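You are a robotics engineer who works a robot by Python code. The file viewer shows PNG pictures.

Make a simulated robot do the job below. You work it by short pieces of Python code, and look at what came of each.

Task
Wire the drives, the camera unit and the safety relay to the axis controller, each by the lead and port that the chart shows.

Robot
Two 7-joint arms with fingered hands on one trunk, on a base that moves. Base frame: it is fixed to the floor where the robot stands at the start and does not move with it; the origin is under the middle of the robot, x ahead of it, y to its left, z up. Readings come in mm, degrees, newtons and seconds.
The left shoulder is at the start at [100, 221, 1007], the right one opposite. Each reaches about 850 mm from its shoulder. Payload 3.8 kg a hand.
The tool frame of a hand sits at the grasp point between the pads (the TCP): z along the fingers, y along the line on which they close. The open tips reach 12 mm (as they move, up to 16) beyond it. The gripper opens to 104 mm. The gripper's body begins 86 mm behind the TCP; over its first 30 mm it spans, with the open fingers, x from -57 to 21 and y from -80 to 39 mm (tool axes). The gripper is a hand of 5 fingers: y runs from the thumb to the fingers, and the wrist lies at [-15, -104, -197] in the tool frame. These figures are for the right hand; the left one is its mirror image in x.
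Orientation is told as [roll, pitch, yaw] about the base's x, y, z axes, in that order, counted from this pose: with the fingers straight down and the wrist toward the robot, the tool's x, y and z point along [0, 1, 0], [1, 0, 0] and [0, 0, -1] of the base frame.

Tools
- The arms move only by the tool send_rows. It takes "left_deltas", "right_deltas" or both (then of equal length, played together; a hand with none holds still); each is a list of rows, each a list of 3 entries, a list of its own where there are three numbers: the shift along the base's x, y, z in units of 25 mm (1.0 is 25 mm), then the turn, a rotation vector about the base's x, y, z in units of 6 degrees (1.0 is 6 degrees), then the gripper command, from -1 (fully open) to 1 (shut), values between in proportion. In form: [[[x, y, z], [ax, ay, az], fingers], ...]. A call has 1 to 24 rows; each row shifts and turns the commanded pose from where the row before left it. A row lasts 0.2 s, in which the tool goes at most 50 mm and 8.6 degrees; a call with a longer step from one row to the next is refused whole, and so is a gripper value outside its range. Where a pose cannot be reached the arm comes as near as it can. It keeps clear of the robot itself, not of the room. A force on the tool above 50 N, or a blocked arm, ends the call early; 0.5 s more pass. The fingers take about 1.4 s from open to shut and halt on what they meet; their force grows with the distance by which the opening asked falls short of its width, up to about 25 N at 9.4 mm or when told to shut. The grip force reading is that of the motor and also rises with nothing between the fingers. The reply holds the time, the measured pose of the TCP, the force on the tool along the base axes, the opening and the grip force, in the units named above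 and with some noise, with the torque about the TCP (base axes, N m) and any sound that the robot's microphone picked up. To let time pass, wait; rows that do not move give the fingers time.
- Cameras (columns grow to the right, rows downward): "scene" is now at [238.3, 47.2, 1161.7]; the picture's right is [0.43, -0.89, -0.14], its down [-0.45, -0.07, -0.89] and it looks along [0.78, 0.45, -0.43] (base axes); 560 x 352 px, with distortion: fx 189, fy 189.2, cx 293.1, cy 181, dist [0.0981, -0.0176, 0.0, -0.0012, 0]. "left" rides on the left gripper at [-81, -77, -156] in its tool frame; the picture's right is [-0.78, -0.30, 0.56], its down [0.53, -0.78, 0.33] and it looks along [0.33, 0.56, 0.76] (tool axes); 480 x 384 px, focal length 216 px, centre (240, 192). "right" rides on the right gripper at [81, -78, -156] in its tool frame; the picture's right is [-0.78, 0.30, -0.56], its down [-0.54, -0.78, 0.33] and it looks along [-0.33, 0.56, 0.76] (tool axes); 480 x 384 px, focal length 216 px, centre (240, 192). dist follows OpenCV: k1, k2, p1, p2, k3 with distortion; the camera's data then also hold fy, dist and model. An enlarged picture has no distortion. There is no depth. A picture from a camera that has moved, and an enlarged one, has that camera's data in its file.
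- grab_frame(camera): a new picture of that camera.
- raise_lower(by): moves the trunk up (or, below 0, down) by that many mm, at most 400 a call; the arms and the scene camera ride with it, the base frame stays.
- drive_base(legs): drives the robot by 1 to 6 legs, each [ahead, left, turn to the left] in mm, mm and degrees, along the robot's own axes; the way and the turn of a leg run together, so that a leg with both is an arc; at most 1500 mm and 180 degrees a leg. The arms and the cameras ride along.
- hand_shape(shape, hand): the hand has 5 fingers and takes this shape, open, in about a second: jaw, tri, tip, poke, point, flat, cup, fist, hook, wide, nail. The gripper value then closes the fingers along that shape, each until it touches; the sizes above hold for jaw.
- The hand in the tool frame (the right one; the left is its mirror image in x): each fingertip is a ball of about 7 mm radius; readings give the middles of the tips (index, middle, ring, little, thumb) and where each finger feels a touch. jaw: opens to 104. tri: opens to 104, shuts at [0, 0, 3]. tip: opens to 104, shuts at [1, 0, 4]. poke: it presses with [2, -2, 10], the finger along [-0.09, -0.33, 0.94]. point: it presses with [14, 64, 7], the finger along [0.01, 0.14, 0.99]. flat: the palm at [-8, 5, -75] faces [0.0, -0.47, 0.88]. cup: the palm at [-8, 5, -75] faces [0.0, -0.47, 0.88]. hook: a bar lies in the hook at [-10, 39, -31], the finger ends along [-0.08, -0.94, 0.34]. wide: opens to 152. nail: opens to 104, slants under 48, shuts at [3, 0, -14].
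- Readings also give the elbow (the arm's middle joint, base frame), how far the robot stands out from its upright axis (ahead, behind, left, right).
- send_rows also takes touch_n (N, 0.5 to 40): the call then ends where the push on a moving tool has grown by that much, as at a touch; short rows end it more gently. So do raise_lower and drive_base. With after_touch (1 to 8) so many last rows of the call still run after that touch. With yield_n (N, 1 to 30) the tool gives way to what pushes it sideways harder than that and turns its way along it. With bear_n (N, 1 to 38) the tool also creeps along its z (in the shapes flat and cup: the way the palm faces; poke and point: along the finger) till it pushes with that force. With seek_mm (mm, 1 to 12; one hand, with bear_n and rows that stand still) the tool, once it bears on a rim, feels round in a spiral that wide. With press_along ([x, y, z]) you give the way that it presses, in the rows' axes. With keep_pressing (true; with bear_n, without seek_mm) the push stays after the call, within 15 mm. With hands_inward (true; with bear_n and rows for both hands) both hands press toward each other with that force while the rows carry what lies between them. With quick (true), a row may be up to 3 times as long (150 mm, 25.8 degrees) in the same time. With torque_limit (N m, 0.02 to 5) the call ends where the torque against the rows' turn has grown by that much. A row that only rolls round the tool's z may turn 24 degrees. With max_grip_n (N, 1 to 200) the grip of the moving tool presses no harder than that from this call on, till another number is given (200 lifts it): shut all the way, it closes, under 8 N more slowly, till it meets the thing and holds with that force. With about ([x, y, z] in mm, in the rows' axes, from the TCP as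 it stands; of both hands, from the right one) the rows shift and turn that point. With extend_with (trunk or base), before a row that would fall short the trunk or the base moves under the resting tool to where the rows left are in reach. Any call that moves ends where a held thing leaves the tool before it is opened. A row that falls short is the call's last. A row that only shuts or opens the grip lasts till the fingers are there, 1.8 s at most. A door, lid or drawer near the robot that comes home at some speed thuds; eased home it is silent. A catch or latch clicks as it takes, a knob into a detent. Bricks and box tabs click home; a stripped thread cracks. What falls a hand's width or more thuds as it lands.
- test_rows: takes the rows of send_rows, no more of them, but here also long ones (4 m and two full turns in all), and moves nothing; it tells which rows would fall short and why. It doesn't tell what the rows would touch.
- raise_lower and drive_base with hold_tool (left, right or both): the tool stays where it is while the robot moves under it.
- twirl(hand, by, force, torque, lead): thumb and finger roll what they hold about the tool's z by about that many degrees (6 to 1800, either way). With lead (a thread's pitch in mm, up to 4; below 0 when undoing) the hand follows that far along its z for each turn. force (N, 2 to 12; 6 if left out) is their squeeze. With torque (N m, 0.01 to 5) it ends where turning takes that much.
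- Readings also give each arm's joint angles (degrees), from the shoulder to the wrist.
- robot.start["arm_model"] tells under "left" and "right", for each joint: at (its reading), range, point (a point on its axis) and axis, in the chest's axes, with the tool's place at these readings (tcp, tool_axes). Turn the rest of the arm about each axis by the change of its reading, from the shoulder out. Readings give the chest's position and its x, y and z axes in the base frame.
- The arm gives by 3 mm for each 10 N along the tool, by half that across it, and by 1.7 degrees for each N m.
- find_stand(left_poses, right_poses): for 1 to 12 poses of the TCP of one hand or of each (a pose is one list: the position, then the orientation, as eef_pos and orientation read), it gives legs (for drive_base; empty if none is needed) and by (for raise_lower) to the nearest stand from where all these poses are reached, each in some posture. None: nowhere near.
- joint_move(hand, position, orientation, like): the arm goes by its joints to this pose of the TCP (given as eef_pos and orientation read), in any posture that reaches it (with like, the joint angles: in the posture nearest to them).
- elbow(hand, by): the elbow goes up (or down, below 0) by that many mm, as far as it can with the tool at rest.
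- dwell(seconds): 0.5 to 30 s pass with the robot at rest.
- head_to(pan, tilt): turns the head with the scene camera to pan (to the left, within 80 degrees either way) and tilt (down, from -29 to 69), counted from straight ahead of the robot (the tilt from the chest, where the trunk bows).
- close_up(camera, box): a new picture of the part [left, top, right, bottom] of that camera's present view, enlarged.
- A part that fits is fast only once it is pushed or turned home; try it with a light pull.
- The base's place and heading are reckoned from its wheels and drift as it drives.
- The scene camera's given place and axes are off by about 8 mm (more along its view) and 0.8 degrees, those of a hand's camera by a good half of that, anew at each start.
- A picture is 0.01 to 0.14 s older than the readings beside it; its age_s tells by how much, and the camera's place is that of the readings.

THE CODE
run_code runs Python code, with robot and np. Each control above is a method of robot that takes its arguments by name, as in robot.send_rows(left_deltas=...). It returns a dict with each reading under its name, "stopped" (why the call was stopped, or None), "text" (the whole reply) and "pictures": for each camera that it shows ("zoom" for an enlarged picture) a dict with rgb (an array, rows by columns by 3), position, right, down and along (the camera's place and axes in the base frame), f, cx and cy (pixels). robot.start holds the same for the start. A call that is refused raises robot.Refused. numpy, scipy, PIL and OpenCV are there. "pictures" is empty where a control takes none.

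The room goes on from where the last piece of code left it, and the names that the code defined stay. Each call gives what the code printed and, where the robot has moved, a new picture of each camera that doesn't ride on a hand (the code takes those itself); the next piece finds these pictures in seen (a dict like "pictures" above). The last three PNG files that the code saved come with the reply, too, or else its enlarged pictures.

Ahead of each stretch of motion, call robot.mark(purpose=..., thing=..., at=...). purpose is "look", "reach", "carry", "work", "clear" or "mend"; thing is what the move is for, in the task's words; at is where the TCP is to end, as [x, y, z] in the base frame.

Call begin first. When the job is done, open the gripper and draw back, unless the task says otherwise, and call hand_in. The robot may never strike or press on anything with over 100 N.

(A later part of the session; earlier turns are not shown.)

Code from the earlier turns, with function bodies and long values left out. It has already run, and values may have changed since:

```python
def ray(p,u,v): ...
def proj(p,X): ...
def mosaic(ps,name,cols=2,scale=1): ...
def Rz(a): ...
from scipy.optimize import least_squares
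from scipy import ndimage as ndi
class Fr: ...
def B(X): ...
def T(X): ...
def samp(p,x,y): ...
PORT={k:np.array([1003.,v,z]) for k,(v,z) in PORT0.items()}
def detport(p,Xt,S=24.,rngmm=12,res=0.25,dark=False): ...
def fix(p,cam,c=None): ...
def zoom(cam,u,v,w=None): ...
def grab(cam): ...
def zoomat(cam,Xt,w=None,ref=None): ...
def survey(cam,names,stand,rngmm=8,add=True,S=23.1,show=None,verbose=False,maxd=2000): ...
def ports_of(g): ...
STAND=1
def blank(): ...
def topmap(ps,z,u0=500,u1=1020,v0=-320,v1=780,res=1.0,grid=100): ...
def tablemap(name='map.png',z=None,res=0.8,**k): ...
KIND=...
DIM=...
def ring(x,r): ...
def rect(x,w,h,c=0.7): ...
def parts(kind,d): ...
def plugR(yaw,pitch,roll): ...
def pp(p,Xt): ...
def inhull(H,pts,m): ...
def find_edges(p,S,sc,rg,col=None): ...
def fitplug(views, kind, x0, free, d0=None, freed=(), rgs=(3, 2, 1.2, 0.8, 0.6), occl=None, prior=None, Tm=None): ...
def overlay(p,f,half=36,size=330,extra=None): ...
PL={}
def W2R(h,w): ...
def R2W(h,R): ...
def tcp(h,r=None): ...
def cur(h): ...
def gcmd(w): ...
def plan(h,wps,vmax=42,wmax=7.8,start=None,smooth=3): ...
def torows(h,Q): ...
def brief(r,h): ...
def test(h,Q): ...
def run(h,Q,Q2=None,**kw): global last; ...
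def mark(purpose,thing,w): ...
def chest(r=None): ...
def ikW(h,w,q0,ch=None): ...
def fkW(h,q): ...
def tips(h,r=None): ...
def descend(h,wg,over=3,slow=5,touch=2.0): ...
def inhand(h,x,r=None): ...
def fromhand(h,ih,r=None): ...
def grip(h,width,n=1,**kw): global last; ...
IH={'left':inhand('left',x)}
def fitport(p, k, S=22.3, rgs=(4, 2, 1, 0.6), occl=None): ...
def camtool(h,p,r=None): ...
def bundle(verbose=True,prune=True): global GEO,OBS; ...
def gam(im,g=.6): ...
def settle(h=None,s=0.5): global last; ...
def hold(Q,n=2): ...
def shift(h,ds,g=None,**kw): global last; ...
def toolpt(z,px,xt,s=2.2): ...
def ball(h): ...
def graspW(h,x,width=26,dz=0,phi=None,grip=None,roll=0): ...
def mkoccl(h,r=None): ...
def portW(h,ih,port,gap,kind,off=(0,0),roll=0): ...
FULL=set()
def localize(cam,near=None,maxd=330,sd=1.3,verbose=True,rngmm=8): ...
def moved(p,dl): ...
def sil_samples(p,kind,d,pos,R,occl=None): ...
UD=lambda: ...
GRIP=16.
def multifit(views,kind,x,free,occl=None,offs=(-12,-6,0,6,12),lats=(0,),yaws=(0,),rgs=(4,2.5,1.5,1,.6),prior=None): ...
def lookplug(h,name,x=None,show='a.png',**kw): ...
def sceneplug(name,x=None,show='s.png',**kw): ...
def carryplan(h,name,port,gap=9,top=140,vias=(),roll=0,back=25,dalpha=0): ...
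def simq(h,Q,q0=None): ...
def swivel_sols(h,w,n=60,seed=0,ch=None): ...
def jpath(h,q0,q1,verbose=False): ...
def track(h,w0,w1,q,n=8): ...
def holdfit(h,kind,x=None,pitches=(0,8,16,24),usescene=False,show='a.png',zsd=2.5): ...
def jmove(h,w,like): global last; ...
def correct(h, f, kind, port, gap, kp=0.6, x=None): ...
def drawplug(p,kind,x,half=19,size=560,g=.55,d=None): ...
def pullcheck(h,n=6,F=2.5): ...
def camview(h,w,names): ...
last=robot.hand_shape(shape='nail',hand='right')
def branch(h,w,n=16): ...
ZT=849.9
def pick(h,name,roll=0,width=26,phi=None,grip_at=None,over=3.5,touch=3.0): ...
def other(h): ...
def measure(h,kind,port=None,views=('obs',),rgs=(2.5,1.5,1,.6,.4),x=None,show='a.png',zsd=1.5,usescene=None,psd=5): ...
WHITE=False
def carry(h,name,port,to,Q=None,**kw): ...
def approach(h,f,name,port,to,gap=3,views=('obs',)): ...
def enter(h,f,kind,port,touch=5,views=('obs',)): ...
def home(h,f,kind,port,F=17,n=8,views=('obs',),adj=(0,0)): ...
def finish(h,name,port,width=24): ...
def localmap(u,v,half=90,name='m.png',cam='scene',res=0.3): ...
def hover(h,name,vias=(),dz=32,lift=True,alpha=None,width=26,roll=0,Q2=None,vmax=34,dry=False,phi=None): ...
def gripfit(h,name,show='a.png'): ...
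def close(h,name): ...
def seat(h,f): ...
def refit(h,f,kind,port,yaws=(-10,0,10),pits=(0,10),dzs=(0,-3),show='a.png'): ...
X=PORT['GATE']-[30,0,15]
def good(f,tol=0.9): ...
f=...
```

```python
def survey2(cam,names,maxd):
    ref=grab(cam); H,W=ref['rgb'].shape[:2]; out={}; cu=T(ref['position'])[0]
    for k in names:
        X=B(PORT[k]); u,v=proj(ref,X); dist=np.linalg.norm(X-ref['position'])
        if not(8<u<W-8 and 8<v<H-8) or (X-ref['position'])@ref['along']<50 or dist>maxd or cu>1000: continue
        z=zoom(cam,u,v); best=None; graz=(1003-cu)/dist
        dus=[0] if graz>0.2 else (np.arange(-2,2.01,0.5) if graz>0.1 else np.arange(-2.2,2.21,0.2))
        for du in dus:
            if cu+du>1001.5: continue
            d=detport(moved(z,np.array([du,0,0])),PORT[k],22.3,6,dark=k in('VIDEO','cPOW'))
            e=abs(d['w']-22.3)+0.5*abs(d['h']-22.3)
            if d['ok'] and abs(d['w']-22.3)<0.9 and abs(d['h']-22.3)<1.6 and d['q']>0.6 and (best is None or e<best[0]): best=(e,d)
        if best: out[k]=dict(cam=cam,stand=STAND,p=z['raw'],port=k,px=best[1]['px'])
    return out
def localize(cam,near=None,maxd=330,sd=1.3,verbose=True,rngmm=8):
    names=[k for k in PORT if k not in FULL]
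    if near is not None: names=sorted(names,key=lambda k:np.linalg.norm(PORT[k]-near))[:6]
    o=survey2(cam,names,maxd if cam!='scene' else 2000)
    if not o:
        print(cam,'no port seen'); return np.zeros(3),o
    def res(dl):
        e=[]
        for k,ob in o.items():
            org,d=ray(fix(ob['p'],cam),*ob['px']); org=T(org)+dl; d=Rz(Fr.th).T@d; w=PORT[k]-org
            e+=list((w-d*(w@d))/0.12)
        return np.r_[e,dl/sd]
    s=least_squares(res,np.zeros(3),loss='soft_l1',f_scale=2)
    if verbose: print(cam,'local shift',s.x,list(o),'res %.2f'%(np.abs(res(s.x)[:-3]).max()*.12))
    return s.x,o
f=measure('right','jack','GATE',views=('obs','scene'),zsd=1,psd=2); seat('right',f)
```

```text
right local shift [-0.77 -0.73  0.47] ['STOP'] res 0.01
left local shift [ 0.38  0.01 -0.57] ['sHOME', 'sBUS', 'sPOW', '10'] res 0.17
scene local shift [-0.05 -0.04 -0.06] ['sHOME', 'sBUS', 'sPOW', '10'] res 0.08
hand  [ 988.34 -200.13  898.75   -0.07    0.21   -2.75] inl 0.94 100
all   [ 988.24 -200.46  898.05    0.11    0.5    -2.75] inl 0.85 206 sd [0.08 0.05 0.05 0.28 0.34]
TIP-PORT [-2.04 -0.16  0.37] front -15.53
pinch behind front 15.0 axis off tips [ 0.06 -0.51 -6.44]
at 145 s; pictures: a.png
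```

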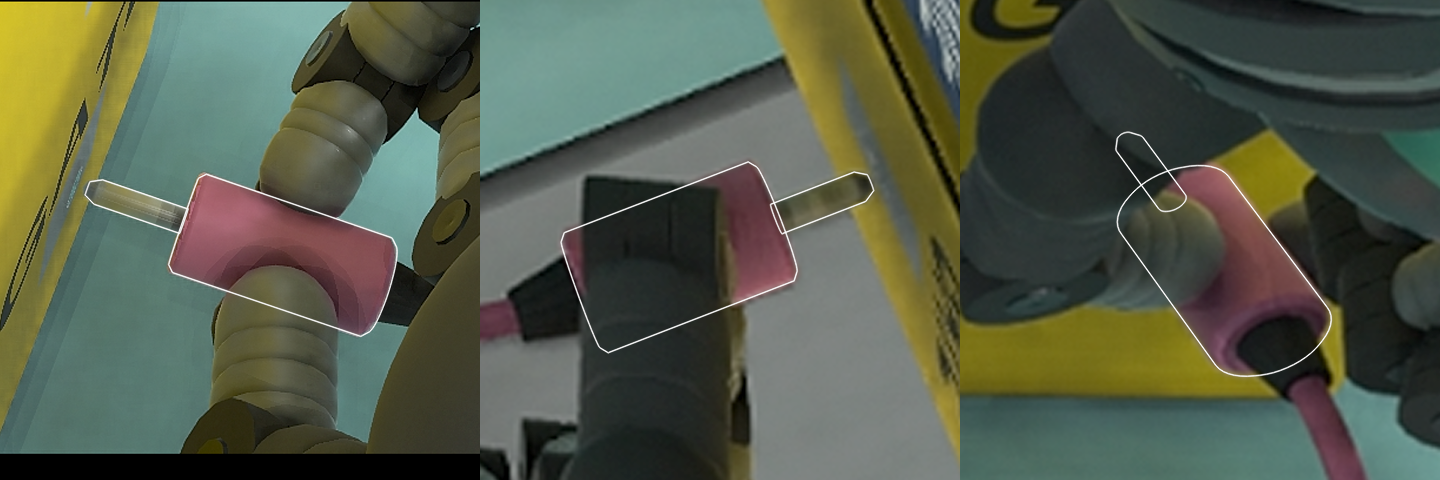

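```python
IH['right']=inhand('right',f['x'])
f=enter('right',f,'jack','GATE',touch=4,views=('obs','scene')); seat('right',f)
```

```text
t147.6 right tcp [ 982.2 -201.6  890. ] a,phi,roll [-2.9 22.9 -0.8] F [ 0.1  2.5 -0.2] w 4.9 gf 22.6 q [92, 52, -100, 78, 46, -82, 136] elb [ 599. -206. 1147.] | stop: stopped in row 9 (right hand): the force on the tool changed by as much as was asked; the commanded pose now lies on the row's line, as far along as the tool got
   > right_touch: [[2.0, 4.8, -10.3], -, -, -, [3.1, -7.7, -10.5]]
   > right joints allow a turn about the tool's z of: [70.0, -110.0]
   > stopped in row 9 (right hand): the force on the tool changed by as much as was asked; the commanded pose now lies on the row's line, as far along as the tool got
hand went in by 4.3 mean F [ 0.75  2.24 -0.66]
right local shift [ 0.66  0.14 -0.07] ['STOP'] res 0.01
left local shift [ 0.51  0.27 -1.51] ['sHOME', 'sBUS', 'sPOW', '10'] res 0.08
scene local shift [-0.    0.08 -0.08] ['sHOME', 'sBUS', 'sPOW', '10'] res 0.06
hand  [ 994.02 -200.6   898.46   -1.45    0.34   -2.75] inl 0.99 73
all   [ 994.   -200.76  898.11   -1.34    0.47   -2.75] inl 0.89 159 sd [0.06 0.07 0.07 0.27 0.31]
TIP-PORT [ 5.15  0.07 -0.12] front -8.34
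pinch behind front 13.8 axis off tips [ 0.04 -0.55 -6.42]
at 148 s; pictures: scene, a.png
```

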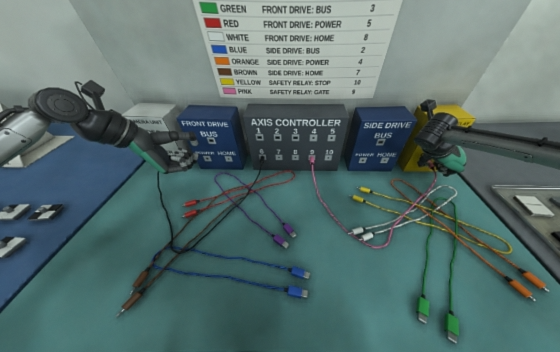

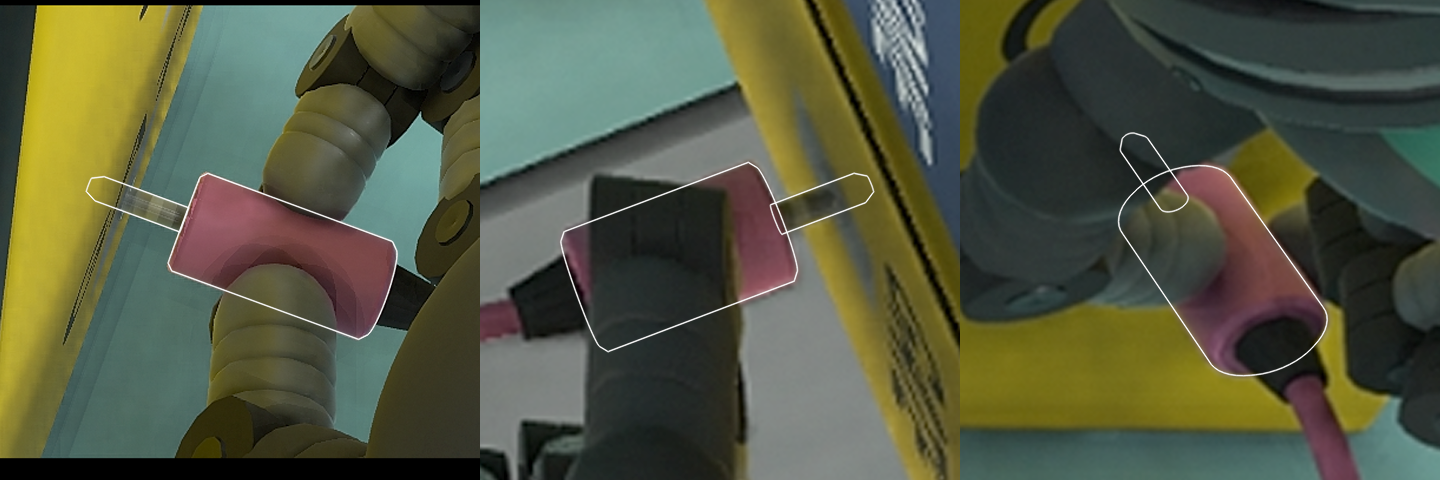

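```python
f=home('right',f,'jack','GATE',n=9,views=('obs','scene')); seat('right',f)
```

```text
t150.2 right tcp [ 992.4 -202.9  890.3] a,phi,roll [-3.  22.8 -0.9] F [-9.4  1.2  0.2] w 4.8 gf 24.8 q [91, 50, -99, 73, 46, -81, 135] elb [ 607. -197. 1141.] | stop: None
   > left_mean force: [-0.05, 0.19, 0.22]
   > right_mean force: [-8.43, -0.83, -0.4]
   > right_touch: [[2.3, 4.6, -11.3], -, -, -, [2.2, -9.0, -11.0]]
   > right joints allow a turn about the tool's z of: [50.0, -110.0]
   > heard: snap
right no port seen
left local shift [ 1.72  0.38 -0.28] ['sHOME', 'sBUS', 'sPOW', '10'] res 0.13
scene local shift [-0.02 -0.04 -0.09] ['sHOME', 'sBUS', 'sPOW', '10'] res 0.08
hand  [1002.81 -201.83  898.24   -3.33   -0.03   -2.75] inl 0.78 27
all   [1002.7  -200.98  898.55   -1.61   -0.33   -2.75] inl 0.71 92 sd [0.09 0.26 0.18 0.67 0.56]
TIP-PORT [13.2  -0.36  0.2 ] front -0.3
pinch behind front 12.6 axis off tips [-0.02  0.45 -5.91]
at 151 s; pictures: scene, a.png
```

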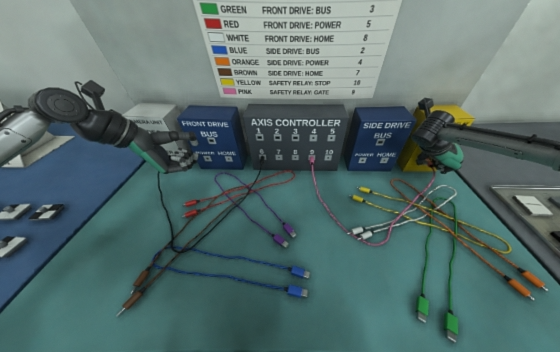

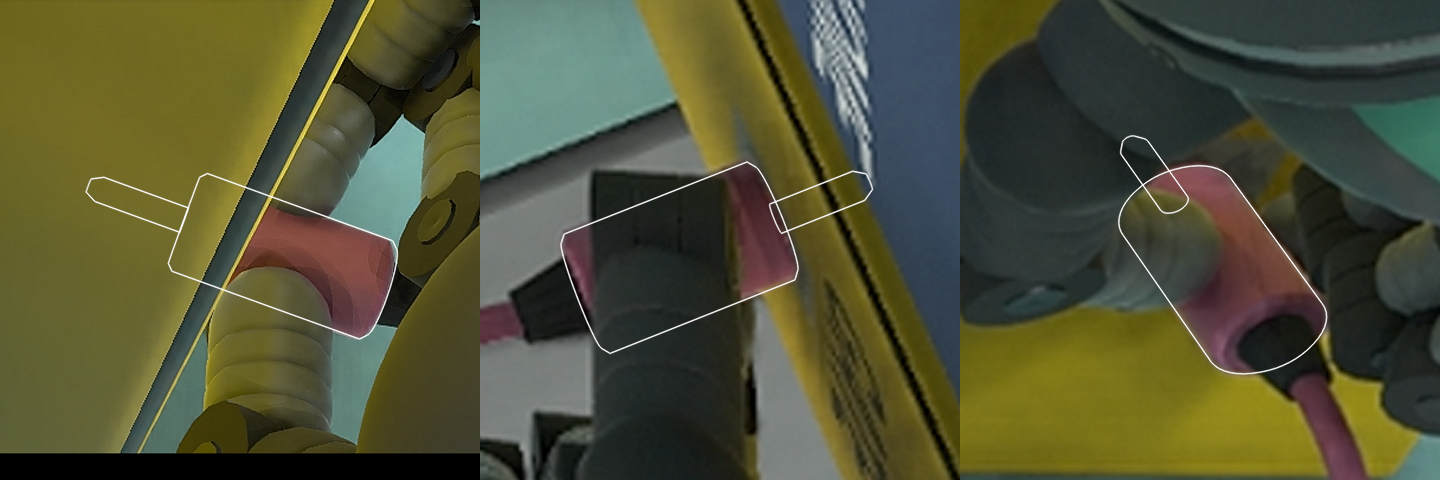

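```python
finish('right','pink2','GATE')
tablemap()
f=sceneplug('yellow2',show=None); f=sceneplug('yellow1',show=None)
```

```text
t152.2 right tcp [ 990.1 -202.3  889.5] a,phi,roll [-2.8 22.8 -0.8] F [ 4.1  0.5 -0.8] w 4.6 gf 24.9 q [91, 51, -99, 75, 46, -81, 135] elb [ 603. -202. 1140.] | stop: None
   > left_mean force: [0.11, 0.08, 0.11]
   > right_mean force: [0.01, 0.62, -1.01]
   > right_touch: [[2.8, 5.3, -11.9], -, -, -, [3.0, -8.5, -9.0]]
   > right joints allow a turn about the tool's z of: [60.0, -110.0]
pull: hand moved -2.3, force 4.1
t153.7 right tcp [ 988.5 -202.8  889.7] a,phi,roll [-3.  22.8 -0.8] F [0.2 0.3 0. ] w 24.5 gf 0.1 q [91, 51, -99, 75, 46, -81, 135] elb [ 603. -202. 1140.] | stop: None
   > left_mean force: [0.22, -0.13, -0.03]
   > right_mean force: [1.03, 0.5, -0.2]
   > right joints allow a turn about the tool's z of: [60.0, -110.0]
yellow2 scene [881.55  52.75 856.75  57.99] inl 0.57 109
yellow1 scene [912.51  17.27 856.75  65.09] inl 0.43 159
at 154 s; pictures: scene, map.png
```

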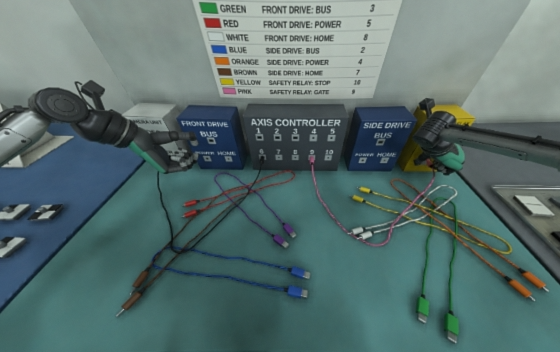

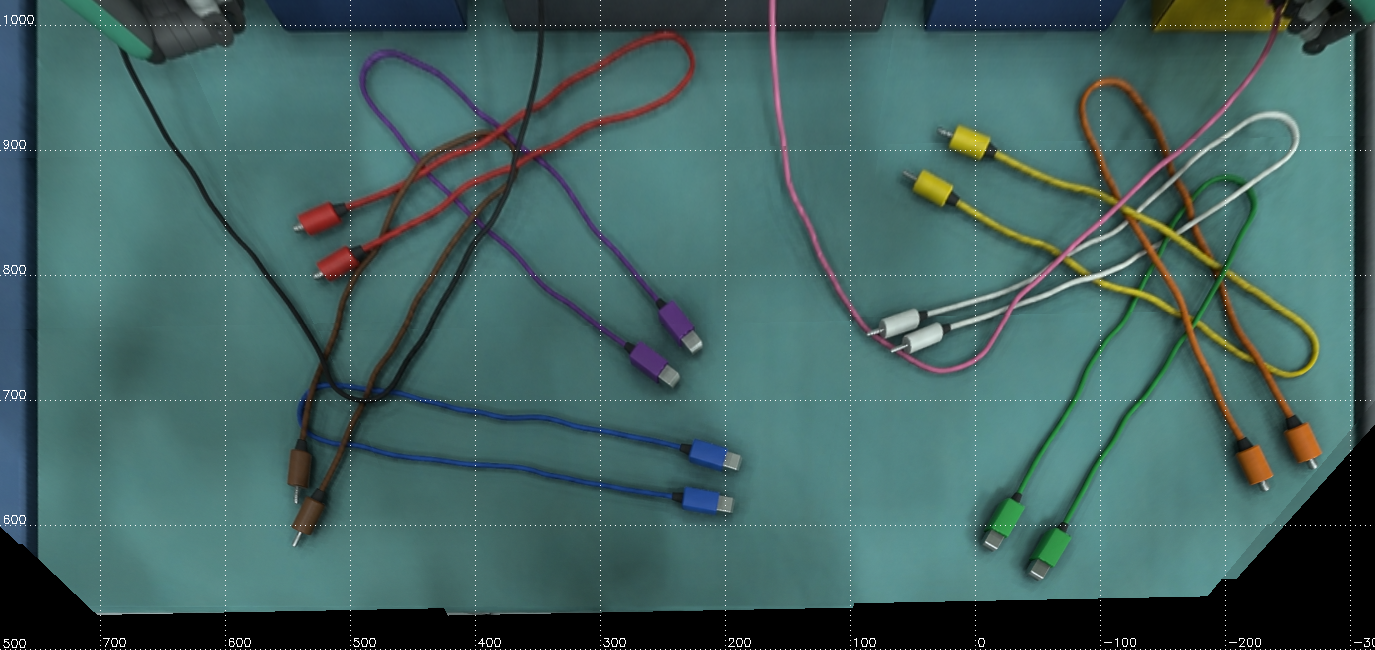

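```python
def find_edges(p,S,sc,rg,col=None):
    ts=np.arange(-rg*sc-3,rg*sc+3.01,0.5)
    X=S[:,4,None]+S[:,6,None]*ts; Y=S[:,5,None]+S[:,7,None]*ts
    C=samp(p,X,Y); C=ndi.gaussian_filter1d(C,1.6,axis=1)
    F=np.log(C+12); ch=F-F.mean(2,keepdims=True); gl=np.abs(np.gradient(F.mean(2),axis=1))
    g=np.sqrt(gl**2+4*(np.gradient(ch,axis=1)**2).sum(2))
    g2=np.linalg.norm(np.gradient(C,axis=1),axis=2)
    body=S[:,0]==0
    if body.sum()>8:
        Ci=samp(p,(S[body,4]-S[body,6]*4.5*sc)[None],(S[body,5]-S[body,7]*4.5*sc)[None])[0]; Fi=np.log(Ci+12); ci=np.median(Fi-Fi.mean(1,keepdims=True),0)
        gd=np.clip(np.gradient(np.linalg.norm(ch-ci,axis=2),axis=1),0,None)
        if np.linalg.norm(ci)>0.25: g[body]=(2.2*gd+0.25*gl)[body]
        else: g[body]=(2.2*gd+0.7*gl)[body]
    w=np.exp(-0.5*(ts/(rg*sc*0.9))**2); w[:5]=0;w[-5:]=0
    j=(g*w).argmax(1); off=np.zeros(len(S))
    for i,jj in enumerate(j):
        jj=min(max(jj,4),len(ts)-5); a=g2[i,jj-4:jj+5]; a=np.clip(a-0.6*a.max(),0,None); off[i]=(a@ts[jj-4:jj+5])/max(a.sum(),1e-9)
    return off,g[np.arange(len(S)),j]
f=sceneplug('yellow2',(876.7,46.7,61),show=None); f=sceneplug('yellow1',(911.5,17.6,68),show=None)
c=cur('right'); v1=c.copy(); v1[:4]=[930,-130,950,12]; v1[4]=28; v1[6]=26
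f=hover('right','yellow2',vias=[v1])
```

```text
yellow2 scene [877.41  45.82 856.75  58.67] inl 0.52 156
yellow1 scene [914.78  26.19 856.75  70.14] inl 0.43 93
t157.7 right tcp [871.1  36.  877.9] a,phi,roll [58.7 28.1  0.3] F [-0.2 -0.2  0.1] w 24.6 gf 0.1 q [88, 67, -102, 122, 30, -56, 120] elb [ 539. -253. 1137.] | stop: None
   > left_mean force: [-0.04, -0.12, 0.27]
   > right_mean force: [0.08, -0.36, -0.29]
   > right joints allow a turn about the tool's z of: [90.0, -360.0]
yellow2 hand [877.26  47.5  856.75  61.38] inl 0.97 118
at 158 s; pictures: scene, a.png
```

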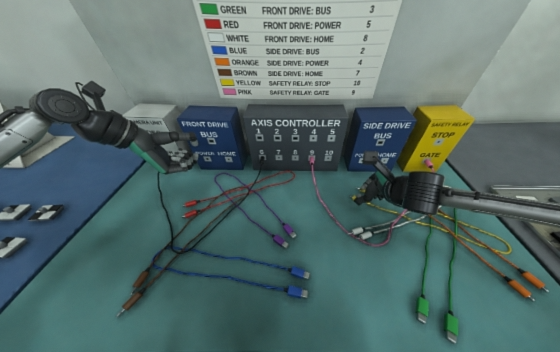

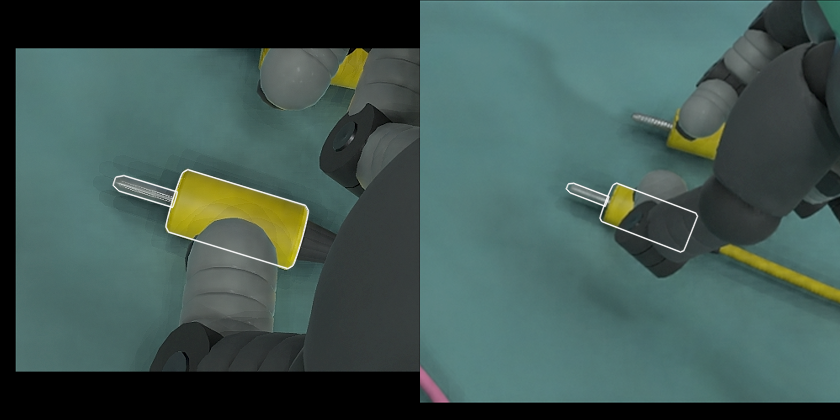

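```python
f=pick('right','yellow2')
if 'right' in IH and f['inl']>0.85 and last['right_gripper_width']>6 and last['right_gripper_width']<12:
    wp=portW('right',IH['right'],'10',12,'jack',roll=16); c=cur('right'); a=c.copy(); a[2]+=22; b=c+(wp-c)*0.55; b[2]=wp[2]+15; e=wp.copy(); e[0]-=14; e[2]+=4
    if carry('right','yellow2','10','controller port 10',Q=plan('right',[a,b,e,wp],vmax=[8,20,18,8],wmax=6.5)):
        settle(); f=measure('right','jack','10',show='b.png',rgs=(3.5,2.5,1.5,1,.6,.4)); seat('right',f)
```

```text
t161.0 right tcp [872.2  36.5 844.6] a,phi,roll [61.3 27.7  0. ] F [ 0.2 -0.8  1.8] w 25.5 gf 0.1 q [85, 65, -105, 118, 25, -52, 121] elb [ 545. -248. 1130.] | stop: stopped in row 14 (right hand): the force on the tool changed by as much as was asked; the commanded pose now lies on the row's line, as far along as the tool got
   > right_touch: [-, [-11.6, 1.3, -24.2], -, -, -]
   > right joints allow a turn about the tool's z of: [100.0, -360.0]
   > stopped in row 14 (right hand): the force on the tool changed by as much as was asked; the commanded pose now lies on the row's line, as far along as the tool got
ball heights [7.04 8.64]
t163.5 right tcp [873.1  38.2 843.7] a,phi,roll [61.3 27.7 -0.1] F [ 0.5 -0.5  1.9] w 7.2 gf 24.8 q [85, 65, -105, 118, 25, -51, 121] elb [ 544. -249. 1131.] | stop: None
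   > left_mean force: [0.09, 0.2, 0.02]
   > right_mean force: [0.15, -0.26, 3.13]
   > right_touch: [[2.2, 5.6, -13.6], -, -, -, [4.1, -8.1, -14.1]]
   > right joints allow a turn about the tool's z of: [100.0, -360.0]
t164.0 right tcp [873.1  38.2 843.7] a,phi,roll [61.3 27.7 -0.1] F [ 0.6 -0.1  2.9] w 7.2 gf 24.7 q [85, 65, -105, 118, 25, -52, 121] elb [ 544. -249. 1131.] | stop: None
   > left_mean force: [-0.16, -0.14, 0.07]
   > right_mean force: [-0.01, 0.03, 2.94]
   > right_touch: [[3.0, 6.1, -13.6], -, -, -, [3.7, -8.1, -13.3]]
ball heights [7.54 8.99]
grip [875.97  48.54 856.76  62.48  -0.33   0.  ] inl 0.97 95 in hand [15.3  -2.44 -6.72] yaw rel 1.2
t168.0 right tcp [966.2 114.7 893.7] a,phi,roll [-1.3 27.7 16. ] F [-0.1  0.1  0. ] w 6.0 gf 11.1 q [86, 25, -89, 83, 50, -94, 163] elb [ 667.  -94. 1114.] | stop: None
   > left_mean force: [-0.18, -0.19, 0.12]
   > right_mean force: [-0.39, -0.44, -0.44]
   > right_touch: [[4.1, 5.1, -11.7], -, -, -, [3.5, -8.8, -12.9]]
   > right joints allow a turn about the tool's z of: [50.0, -360.0]
right local shift [ 0.46 -1.35  0.09] ['10', '5', 'sPOW'] res 0.10
left local shift [-0.54  1.01 -2.03] ['10', '5', '4', '8', 'sPOW', '3'] res 0.13
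hand  [977.23 115.31 907.84   2.4    4.87  16.1 ] inl 0.92 99
all   [977.22 115.38 908.26   2.62   6.38  16.1 ] inl 0.77 144 sd [0.1  0.06 0.23 0.35 1.54]
TIP-PORT [-11.92   0.64   1.58] front -25.32
pinch behind front 13.8 axis off tips [ 0.03  2.02 -1.12]
at 169 s; pictures: scene, a.png, b.png
```

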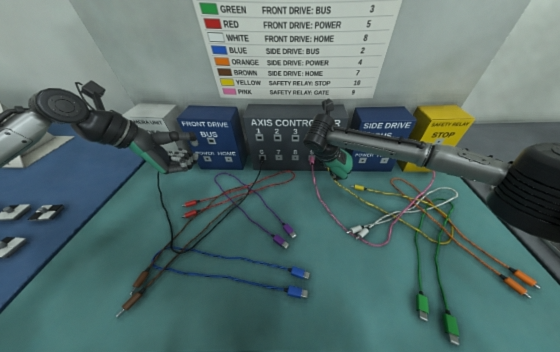

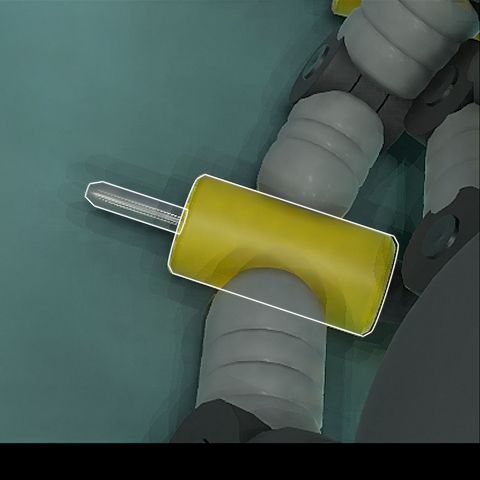

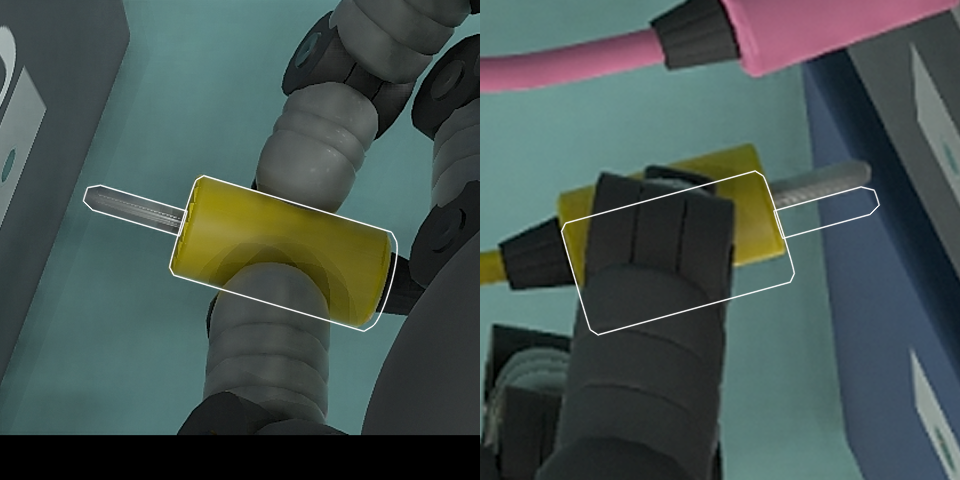

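```python
def measure(h,kind,port=None,views=('obs',),rgs=(3.5,2.5,1.5,1,.6,.4),x=None,show='a.png',zsd=3,usescene=None,psd=5,dzs=(0,-3,-6)):
    if usescene is not None: views=('scene',) if usescene else ()
    x=fromhand(h,IH[h]) if x is None else np.array(x,float); n=plugR(*x[3:])[:,0]
    zh=zoomat(h,x[:3]-n*2,90); oc=mkoccl(h); dh=np.zeros(3); oh={}
    if port: dh,oh=localize(h,PORT[port])
    vs=[]
    for v in views:
        cam=other(h) if v=='obs' else 'scene'; z=zoomat(cam,x[:3]-n*4,70 if cam=='scene' else 64)
        if port: ds,_=localize(cam,PORT[port],maxd=1200,sd=0.8); z=moved(z,ds-dh)
        vs.append(z)
    free=[0,1,2,3,4] if kind in('jack','barrel') else [0,1,2,3,4,5]
    prior=lambda xx,dd:np.r_[(xx[4]-x[4])/psd,(xx[5]-x[5])/3,((xx[:3]-plugR(*xx[3:])[:,0]*GRIP)-(x[:3]-n*GRIP))[2]/zsd]
    f=fitplug([zh],kind,x,free,rgs=rgs,occl=oc,prior=prior); print('hand ',f['x'],'inl %.2f'%f['inl'],f['n']); xh=f['x']
    if vs:
        rd=xh[:3]-T(zh['position']); rd/=-rd[2]; best=None
        for dz in dzs:
            x0=xh.copy(); x0[:3]-=rd*dz
            g=fitplug([zh]+vs,kind,x0,free,rgs=(2.2,1.5,1.,.7,.5,.4),occl=oc,prior=prior); s=(2*g['inl']-1)*g['n']
            if best is None or s>best[0]: best=(s,g)
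        f=best[1]; print('all  ',f['x'],'inl %.2f'%f['inl'],f['n'],'sd',f['sd'])
    f['xh']=xh
    if port:
        f['tip']=f['x'][:3]+dh+plugR(*f['x'][3:])[:,0]*DIM[kind][3]-PORT[port]; print('TIP-PORT',f['tip'],'front',(f['x'][0]+dh[0]-1003).round(2))
    f['dh']=dh; seat(h,f)
    ims=[gam(overlay(z,f,size=480,half=32,extra='w' if WHITE else None),.8) for z in [zh]+vs]
    if show: mosaic(ims,show,len(ims))
    f['views']=[zh]+vs
    return f
f=measure('right','jack','10')
survey('left',['10','5','4','8','3','7','2','1','fBUS','fHOME','fPOW'],1,S=22.3,add=False,verbose=True,show='b.png'); print(last['left_eef_pos'],tcp('left')[0])
```

```text
right local shift [ 0.48 -1.45  0.12] ['10', '5', 'sPOW'] res 0.11
left local shift [-0.54  1.02 -2.06] ['10', '5', '4', '8', 'sPOW', '3'] res 0.13
hand  [977.6  114.97 905.96  -3.63   3.73  16.1 ] inl 0.88 106
all   [978.28 114.31 902.06  -3.21   4.8   16.1 ] inl 0.92 200 sd [0.06 0.04 0.04 0.17 0.24]
TIP-PORT [-10.81  -1.9   -4.96] front -24.24
pinch behind front 14.2 axis off tips [ 0.72  2.37 -6.98]
left 10 [1.78 3.31] w,h,q 22.0 22.1 7.5
left 5 [1.87 2.93] w,h,q 22.0 22.1 10.9
left 4 [1.34 2.83] w,h,q 22.0 22.2 10.4
left 8 [0.85 3.12] w,h,q 21.9 22.1 9.6
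left 3 [0.91 2.81] w,h,q 21.8 22.2 13.3
left 7 [0.42 3.07] w,h,q 22.2 22.1 11.3
left 2 [0.47 2.76] w,h,q 22.2 22.2 16.0
left 1 [-0.04  2.73] w,h,q 22.1 22.2 17.9
left fBUS [-0.95  2.67] w,h,q 22.1 22.3 19.9
left fHOME [-0.79  2.89] w,h,q 22.1 22.1 19.0
left fPOW [-1.05  2.79] w,h,q 22.3 22.1 15.3
[676.1, 742.4, 1000.6] [ 909.13  468.67 1000.6 ]
at 174 s; pictures: a.png, b.png
```

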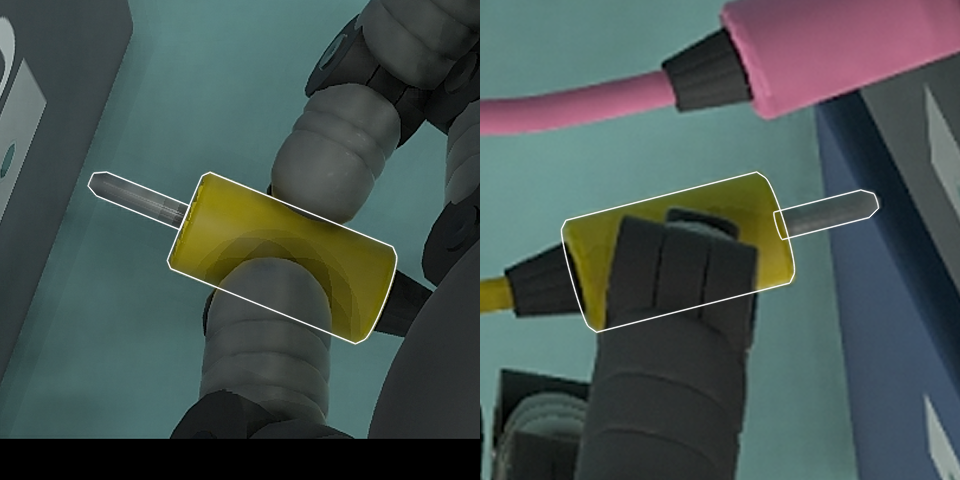

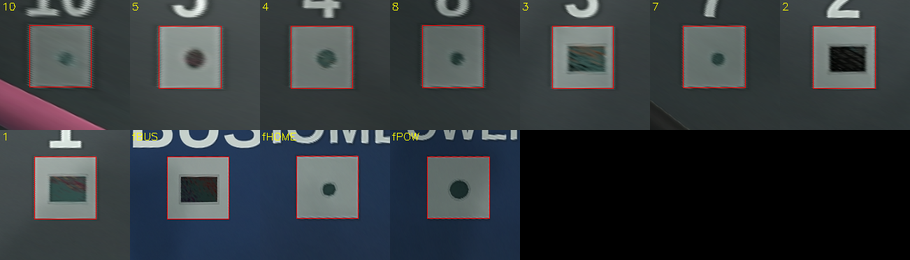

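```python
_loc=localize
def localize(cam,near=None,maxd=330,sd=1.3,**k): return _loc(cam,near,maxd,1.5 if cam!='scene' else 0.7,**k)
def approach(h,f,name,port,to,gap=2.6,views=('obs',)):
    kind=KIND[name[:-1]]; IH[h]=inhand(h,f['x'])
    w=correct(h,f,kind,port,gap,kp=1.0); w[3]+=360*np.round((cur(h)[3]-w[3])/360); print('step',w-cur(h))
    mark('work',name[:-1]+' lead plug into '+to,w[:3]+[gap+DIM[kind][3],0,0])
    run(h,hold(plan(h,[w],vmax=3.5,wmax=2),4))
    f=measure(h,kind,port,views=views,zsd=2,psd=3,dzs=(0,-2.5)); IH[h]=inhand(h,f['x']); return f
settle('right')
f=measure('right','jack','10',x=f['x'],dzs=(0,))
f=approach('right',f,'yellow2','10','controller port 10')
```

```text
t174.5 right tcp [966.4 114.8 893.8] a,phi,roll [-1.3 27.7 16. ] F [-0.6  0.2 -0.2] w 5.8 gf 11.0 q [86, 25, -89, 83, 50, -94, 163] elb [ 667.  -94. 1114.] | stop: None
   > left_mean force: [0.01, 0.2, 0.29]
   > right_mean force: [-0.12, -0.07, -0.34]
   > right_touch: [[2.7, 4.6, -9.9], -, -, -, [3.8, -8.4, -9.9]]
right local shift [ 0.51 -1.4   0.11] ['10', '5', 'sPOW'] res 0.11
left local shift [-0.63  1.33 -1.94] ['10', '5', '4', '8', 'sPOW', '3'] res 0.10
hand  [978.63 114.82 901.84  -1.3    4.45  16.1 ] inl 0.93 109
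all   [978.48 114.94 902.66  -0.82   7.62  16.1 ] inl 0.88 201 sd [0.06 0.03 0.04 0.16 0.21]
TIP-PORT [-10.63  -0.64  -3.71] front -24.01
pinch behind front 14.0 axis off tips [ 0.99  2.54 -7.1 ]
step [ 6.85  0.28  7.18 -1.36 -7.92 -0.21  0.  ]
t176.7 right tcp [973.2 115.2 901.1] a,phi,roll [-2.9 20.  15.6] F [ 0.1 -0.7 -0.6] w 5.9 gf 11.3 q [88, 22, -88, 74, 56, -96, 155] elb [ 675.  -72. 1125.] | stop: None
   > left_mean force: [-0.04, 0.05, 0.02]
   > right_mean force: [-0.33, -0.44, -0.37]
   > right_touch: [[1.3, 4.9, -9.0], -, -, -, [3.0, -8.1, -12.5]]
   > right joints allow a turn about the tool's z of: [40.0, -360.0]
right local shift [ 0.7  -1.1   0.41] ['10', '5', 'sPOW'] res 0.08
left local shift [-0.56  1.15 -2.02] ['10', '5', '4', '8', 'sPOW', '3'] res 0.13
hand  [985.7  116.66 906.02   3.27  -1.32  15.9 ] inl 1.00 111
all   [985.7  116.68 906.17   3.23  -1.53  15.9 ] inl 0.91 217 sd [0.07 0.03 0.04 0.16 0.18]
TIP-PORT [-3.13  2.35 -2.05] front -16.61
pinch behind front 14.2 axis off tips [-0.39  2.6  -9.07]
at 178 s; pictures: scene, a.png
```

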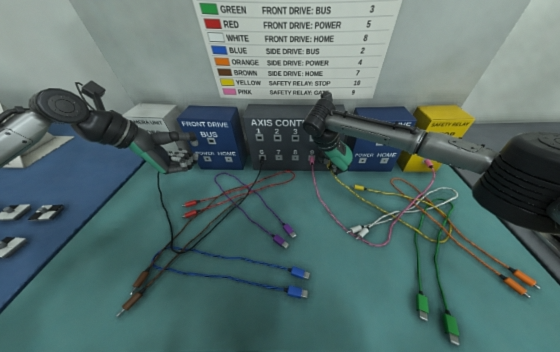

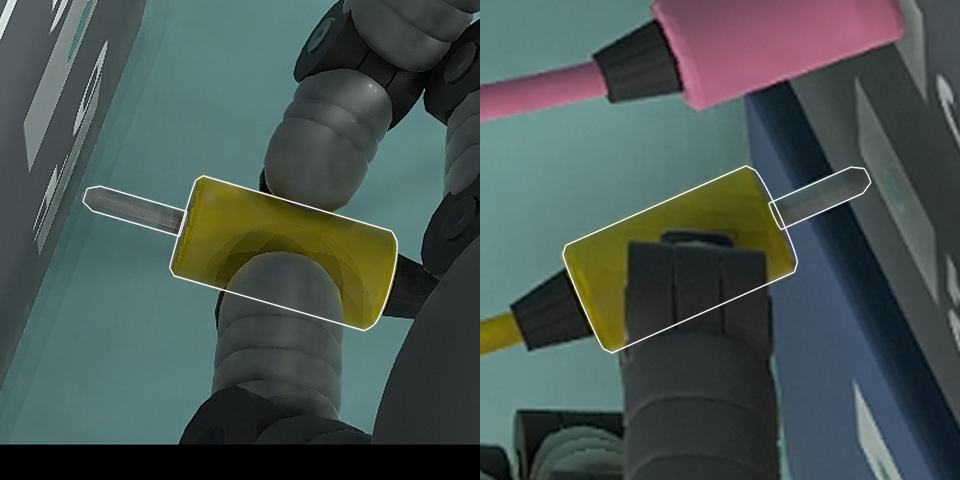

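```python
settle('right')
if last['right_gripper_width']>3:
    f=measure('right','jack','10',x=f['x'],dzs=(0,),show='b.png')
    if f['inl']>0.8:
        f=approach('right',f,'yellow2','10','controller port 10',gap=2.2)
        if good(f,1.2): f=enter('right',f,'jack','10',touch=4)
```

```text
t181.5 right tcp [973.3 115.2 901.1] a,phi,roll [-2.9 20.  15.6] F [-0.4 -0.8 -1.2] w 5.9 gf 11.1 q [88, 22, -88, 74, 56, -96, 155] elb [ 675.  -72. 1125.] | stop: None
   > left_mean force: [0.23, -0.24, -0.16]
   > right_mean force: [-0.27, -0.27, -0.52]
   > right_touch: [[-0.5, 3.3, -7.6], -, -, -, [2.5, -8.0, -11.4]]
right local shift [ 0.72 -1.12  0.41] ['10', '5', 'sPOW'] res 0.08
left local shift [-0.57  1.11 -2.02] ['10', '5', '4', '8', 'sPOW', '3'] res 0.12
hand  [985.61 116.74 905.43   1.65  -0.69  15.9 ] inl 1.00 113
all   [985.41 116.61 904.48   0.7   -7.07  15.9 ] inl 0.89 209 sd [0.06 0.03 0.04 0.15 0.17]
TIP-PORT [-3.48  1.65 -5.05] front -16.88
pinch behind front 15.2 axis off tips [-1.11  2.88 -8.65]
step [ 1.67 -1.34  1.91  1.3   7.34  0.32  0.  ]
t184.5 right tcp [975.4 113.1 901.2] a,phi,roll [-1.4 27.1 15.9] F [ 0.6  0.9 -0.9] w 5.8 gf 10.9 q [87, 24, -89, 80, 51, -94, 161] elb [ 669.  -87. 1125.] | stop: None
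   > left_mean force: [-0.04, 0.14, -0.12]
   > right_mean force: [0.2, 0.12, -0.05]
   > right_touch: [[-1.3, 3.9, -8.2], -, -, -, [0.6, -9.4, -12.8]]
   > right joints allow a turn about the tool's z of: [50.0, -360.0]
right local shift [ 0.75 -0.86 -0.62] ['10', '5', 'sPOW'] res 0.15
left local shift [-0.54  1.14 -2.05] ['10', '5', '4', '8', 'sPOW', '3'] res 0.12
hand  [985.61 113.97 905.9   -0.88  -0.47  15.88] inl 0.66 67
all   [985.5  114.21 907.    -1.    -2.94  15.88] inl 0.69 154 sd [0.09 0.08 0.06 0.29 0.23]
TIP-PORT [-3.27 -0.88 -2.58] front -16.75
pinch behind front 14.0 axis off tips [-0.35  3.15 -7.95]
at 185 s; pictures: scene, b.png, a.png
```

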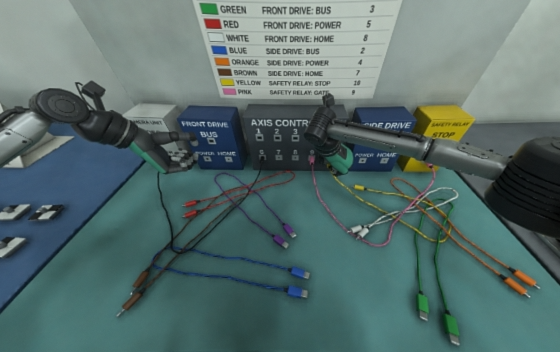

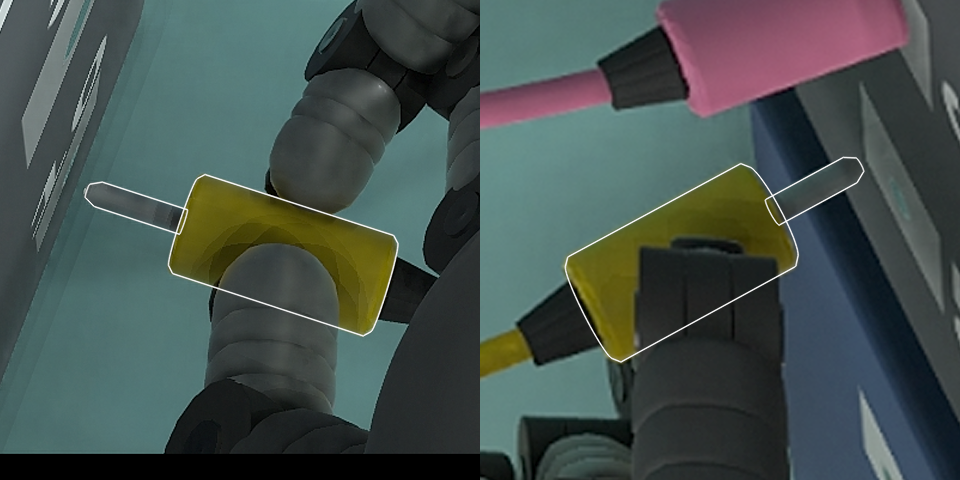

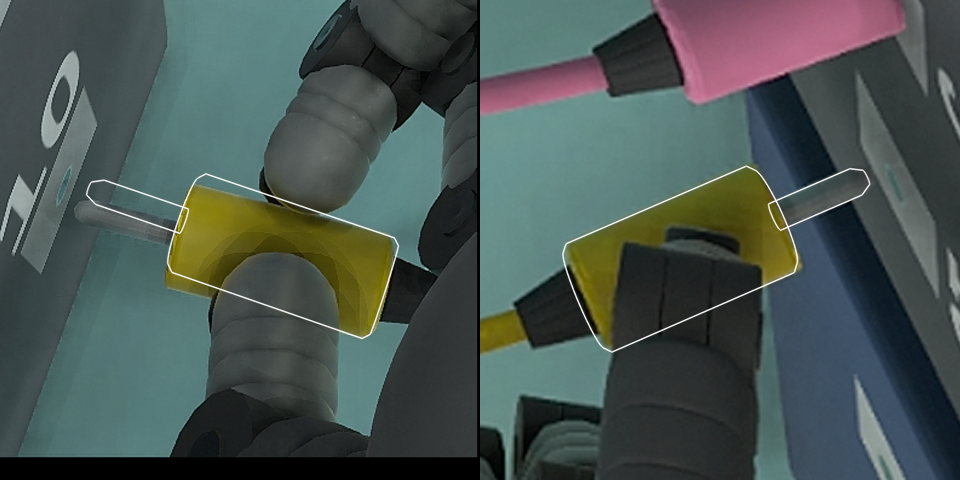

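```python
mark('mend','yellow lead plug',[935,95,845])
c=cur('right'); w=np.array([935,92,856,0,28,0,0.]); a=c+(w-c)*0.5; a[0]=945
Q=plan('right',[a,w],vmax=[10,6],wmax=4,smooth=2); ex=np.repeat(w[None],10,0); ex[:,2]-=np.arange(1,11)
run('right',np.r_[Q,ex],touch_n=2.0)
print(tips('right')[[0,4]])
grip('right',24); settle()
mid=tips('right')[[0,4]].mean(0)
PL['yellow2']=np.array([mid[0]+14,mid[1],ZT+6.85,0,0,0])
f=lookplug('right','yellow2',offs=(-5,0,5),lats=(-3,3),yaws=(-8,8))
```

```text
t189.9 right tcp [933.9  93.3 849.2] a,phi,roll [-0.2 28.4  0.3] F [-0.4 -1.   0.8] w 6.0 gf 11.4 q [84, 22, -98, 84, 42, -101, 166] elb [ 669.  -79. 1105.] | stop: stopped in row 19 (right hand): the force on the tool changed by as much as was asked; the commanded pose now lies on the row's line, as far along as the tool got
   > right_touch: [[-0.2, 4.7, -7.8], -, -, -, [-0.3, -9.2, -10.7]]
   > right joints allow a turn about the tool's z of: [30.0, -360.0]
   > stopped in row 19 (right hand): the force on the tool changed by as much as was asked; the commanded pose now lies on the row's line, as far along as the tool got
[[930.58  84.6  864.08]
 [928.88 106.61 863.69]]
t191.4 right tcp [934.2  93.4 848.8] a,phi,roll [-0.2 28.4  0.3] F [-0.2  0.5  0.2] w 23.2 gf 0.0 q [84, 22, -98, 84, 42, -101, 166] elb [ 669.  -79. 1105.] | stop: None
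   > left_mean force: [0.14, 0.01, -0.14]
   > right_mean force: [-0.1, -0.03, 0.7]
   > right joints allow a turn about the tool's z of: [30.0, -360.0]
yellow2 hand [951.06  89.97 856.75  12.38] inl 0.78 49
at 192 s; pictures: scene, a.png
```

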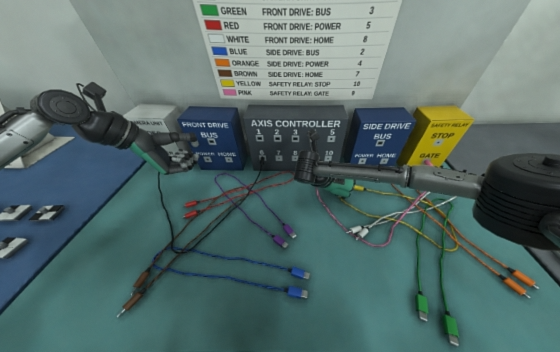

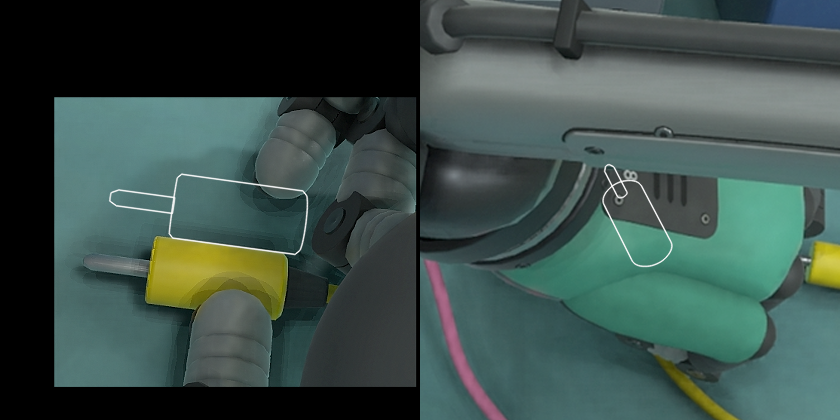

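```python
f=lookplug('right','yellow2',x=[951,104,ZT+6.85,15,0,0],offs=(-4,0,4),lats=(-3,0,3),yaws=(0,))
print(tips('right')[[0,4]])
```

```text
yellow2 hand [950.49 105.22 856.75  12.38] inl 0.95 124
[[930.68  74.04 861.84]
 [929.1  112.63 863.51]]
at 192 s; pictures: a.png
```

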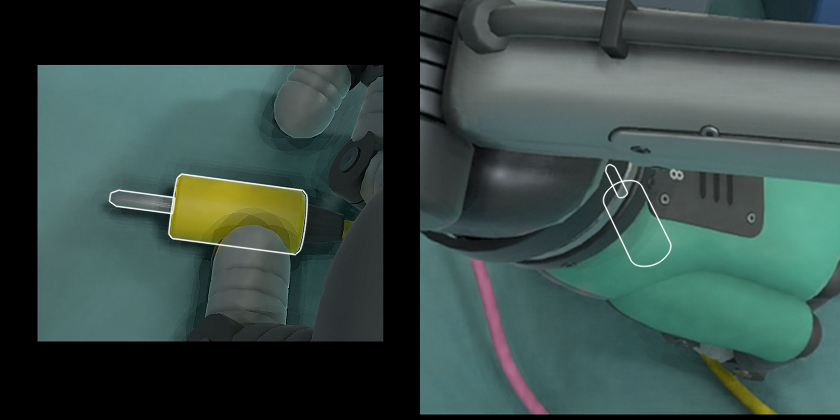

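```python
GF=6
def close(h,name):
    grip(h,0,n=3,bear_n=3,press_along=[0,0,-1],max_grip_n=GF); settle(h)
    print('ball heights',tips(h)[[0,4],2]-ZT); return gripfit(h,name)
f=pick('right','yellow2',width=25)
```

```text
t195.1 right tcp [940.4 100.9 844.6] a,phi,roll [12.4 27.7 -0.1] F [ 0.4 -0.3  2.5] w 25.7 gf 0.1 q [84, 26, -100, 89, 38, -94, 158] elb [ 664.  -97. 1106.] | stop: stopped in row 11 (right hand): the force on the tool changed by as much as was asked; the commanded pose now lies on the row's line, as far along as the tool got
   > right_touch: [[-3.0, 20.3, -7.9], -, -, -, [-1.9, -23.5, -7.7]]
   > right joints allow a turn about the tool's z of: [60.0, -360.0]
   > stopped in row 11 (right hand): the force on the tool changed by as much as was asked; the commanded pose now lies on the row's line, as far along as the tool got
ball heights [8.25 9.41]
t197.0 right tcp [939.5 101.2 845. ] a,phi,roll [12.5 27.8 -0.1] F [-0.4 -0.2  3.6] w 8.6 gf 5.0 q [84, 26, -100, 89, 38, -94, 158] elb [ 664.  -97. 1106.] | stop: None
   > left_mean force: [-0.26, -0.58, 0.15]
   > right_mean force: [0.18, 0.12, 2.65]
   > right_touch: [[2.4, 6.7, -13.0], -, -, -, [2.2, -9.0, -12.4]]
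   > right joints allow a turn about the tool's z of: [60.0, -360.0]
t197.5 right tcp [939.1 101.2 843.1] a,phi,roll [12.4 27.8 -0.1] F [-0.4 -1.1  3. ] w 8.9 gf 5.9 q [84, 26, -100, 89, 38, -94, 158] elb [ 664.  -97. 1106.] | stop: None
   > left_mean force: [-0.09, -0.3, -0.02]
   > right_mean force: [-0.53, 0.46, 3.86]
   > right_touch: [[1.9, 7.8, -12.1], -, -, -, [3.3, -8.2, -14.0]]
ball heights [6.95 8.02]
grip [954.04 108.26 857.07  17.73   0.71   0.  ] inl 0.98 106 in hand [20.73 -3.66 -4.87] yaw rel 5.3
at 197 s; pictures: scene, a.png
```

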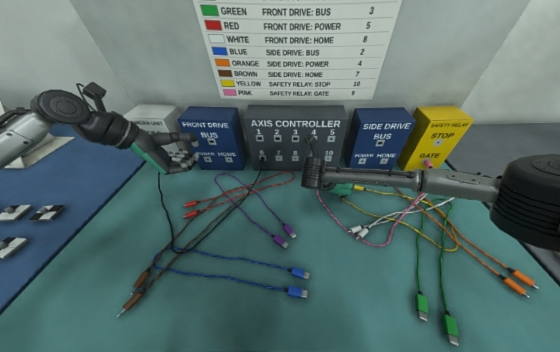

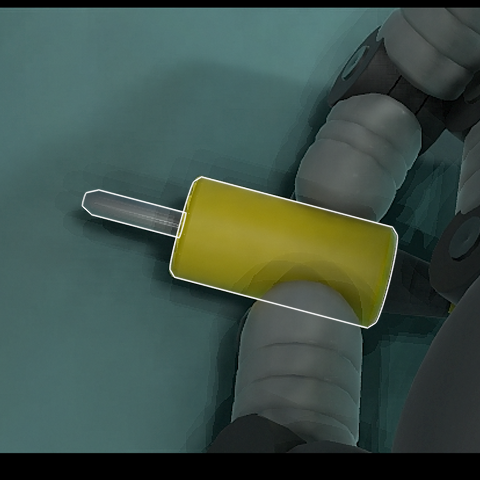

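```python
def shortcarry(h,name,port,to,roll=0,gap=10):
    kind=KIND[name[:-1]]; wp=portW(h,IH[h],port,gap,kind,roll=roll); c=cur(h); wp[3]+=360*np.round((c[3]-wp[3])/360)
    a=c.copy(); a[2]+=20; b=c+(wp-c)*0.6; b[2]=wp[2]+2; b[0]=min(b[0],wp[0]-10)
    return carry(h,name,port,to,Q=plan(h,[a,b,wp],vmax=[8,16,9],wmax=5.5))
GRIP=20
if shortcarry('right','yellow2','10','controller port 10',roll=16):
    f=measure('right','jack','10',dzs=(0,-3))
```

```text
t200.0 right tcp [963.6 117.  893.4] a,phi,roll [-5.4 25.4 15.7] F [-0.1 -0.4 -0.4] w 8.6 gf 2.8 q [85, 23, -88, 79, 51, -97, 164] elb [ 668.  -81. 1117.] | stop: None
   > left_mean force: [-0.01, -0.17, 0.08]
   > right_mean force: [0.07, -0.32, -0.19]
   > right_touch: [[3.1, 4.8, -13.4], -, -, -, [1.5, -9.7, -11.5]]
   > right joints allow a turn about the tool's z of: [40.0, -360.0]
right local shift [ 0.22 -1.05 -0.92] ['10', '5', 'sPOW'] res 0.14
left local shift [-0.57  1.1  -2.  ] ['10', '5', '4', '8', 'sPOW', '3'] res 0.12
hand  [978.41 116.67 907.35  -5.35   0.04  15.95] inl 0.52 75
all   [979.15 116.23 904.75  -3.87  -2.19  15.95] inl 0.64 157 sd [0.15 0.09 0.06 0.39 0.41]
TIP-PORT [-10.17   0.28  -4.95] front -23.63
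pinch behind front 19.0 axis off tips [ 0.07  1.95 -1.61]
at 201 s; pictures: scene, a.png
```

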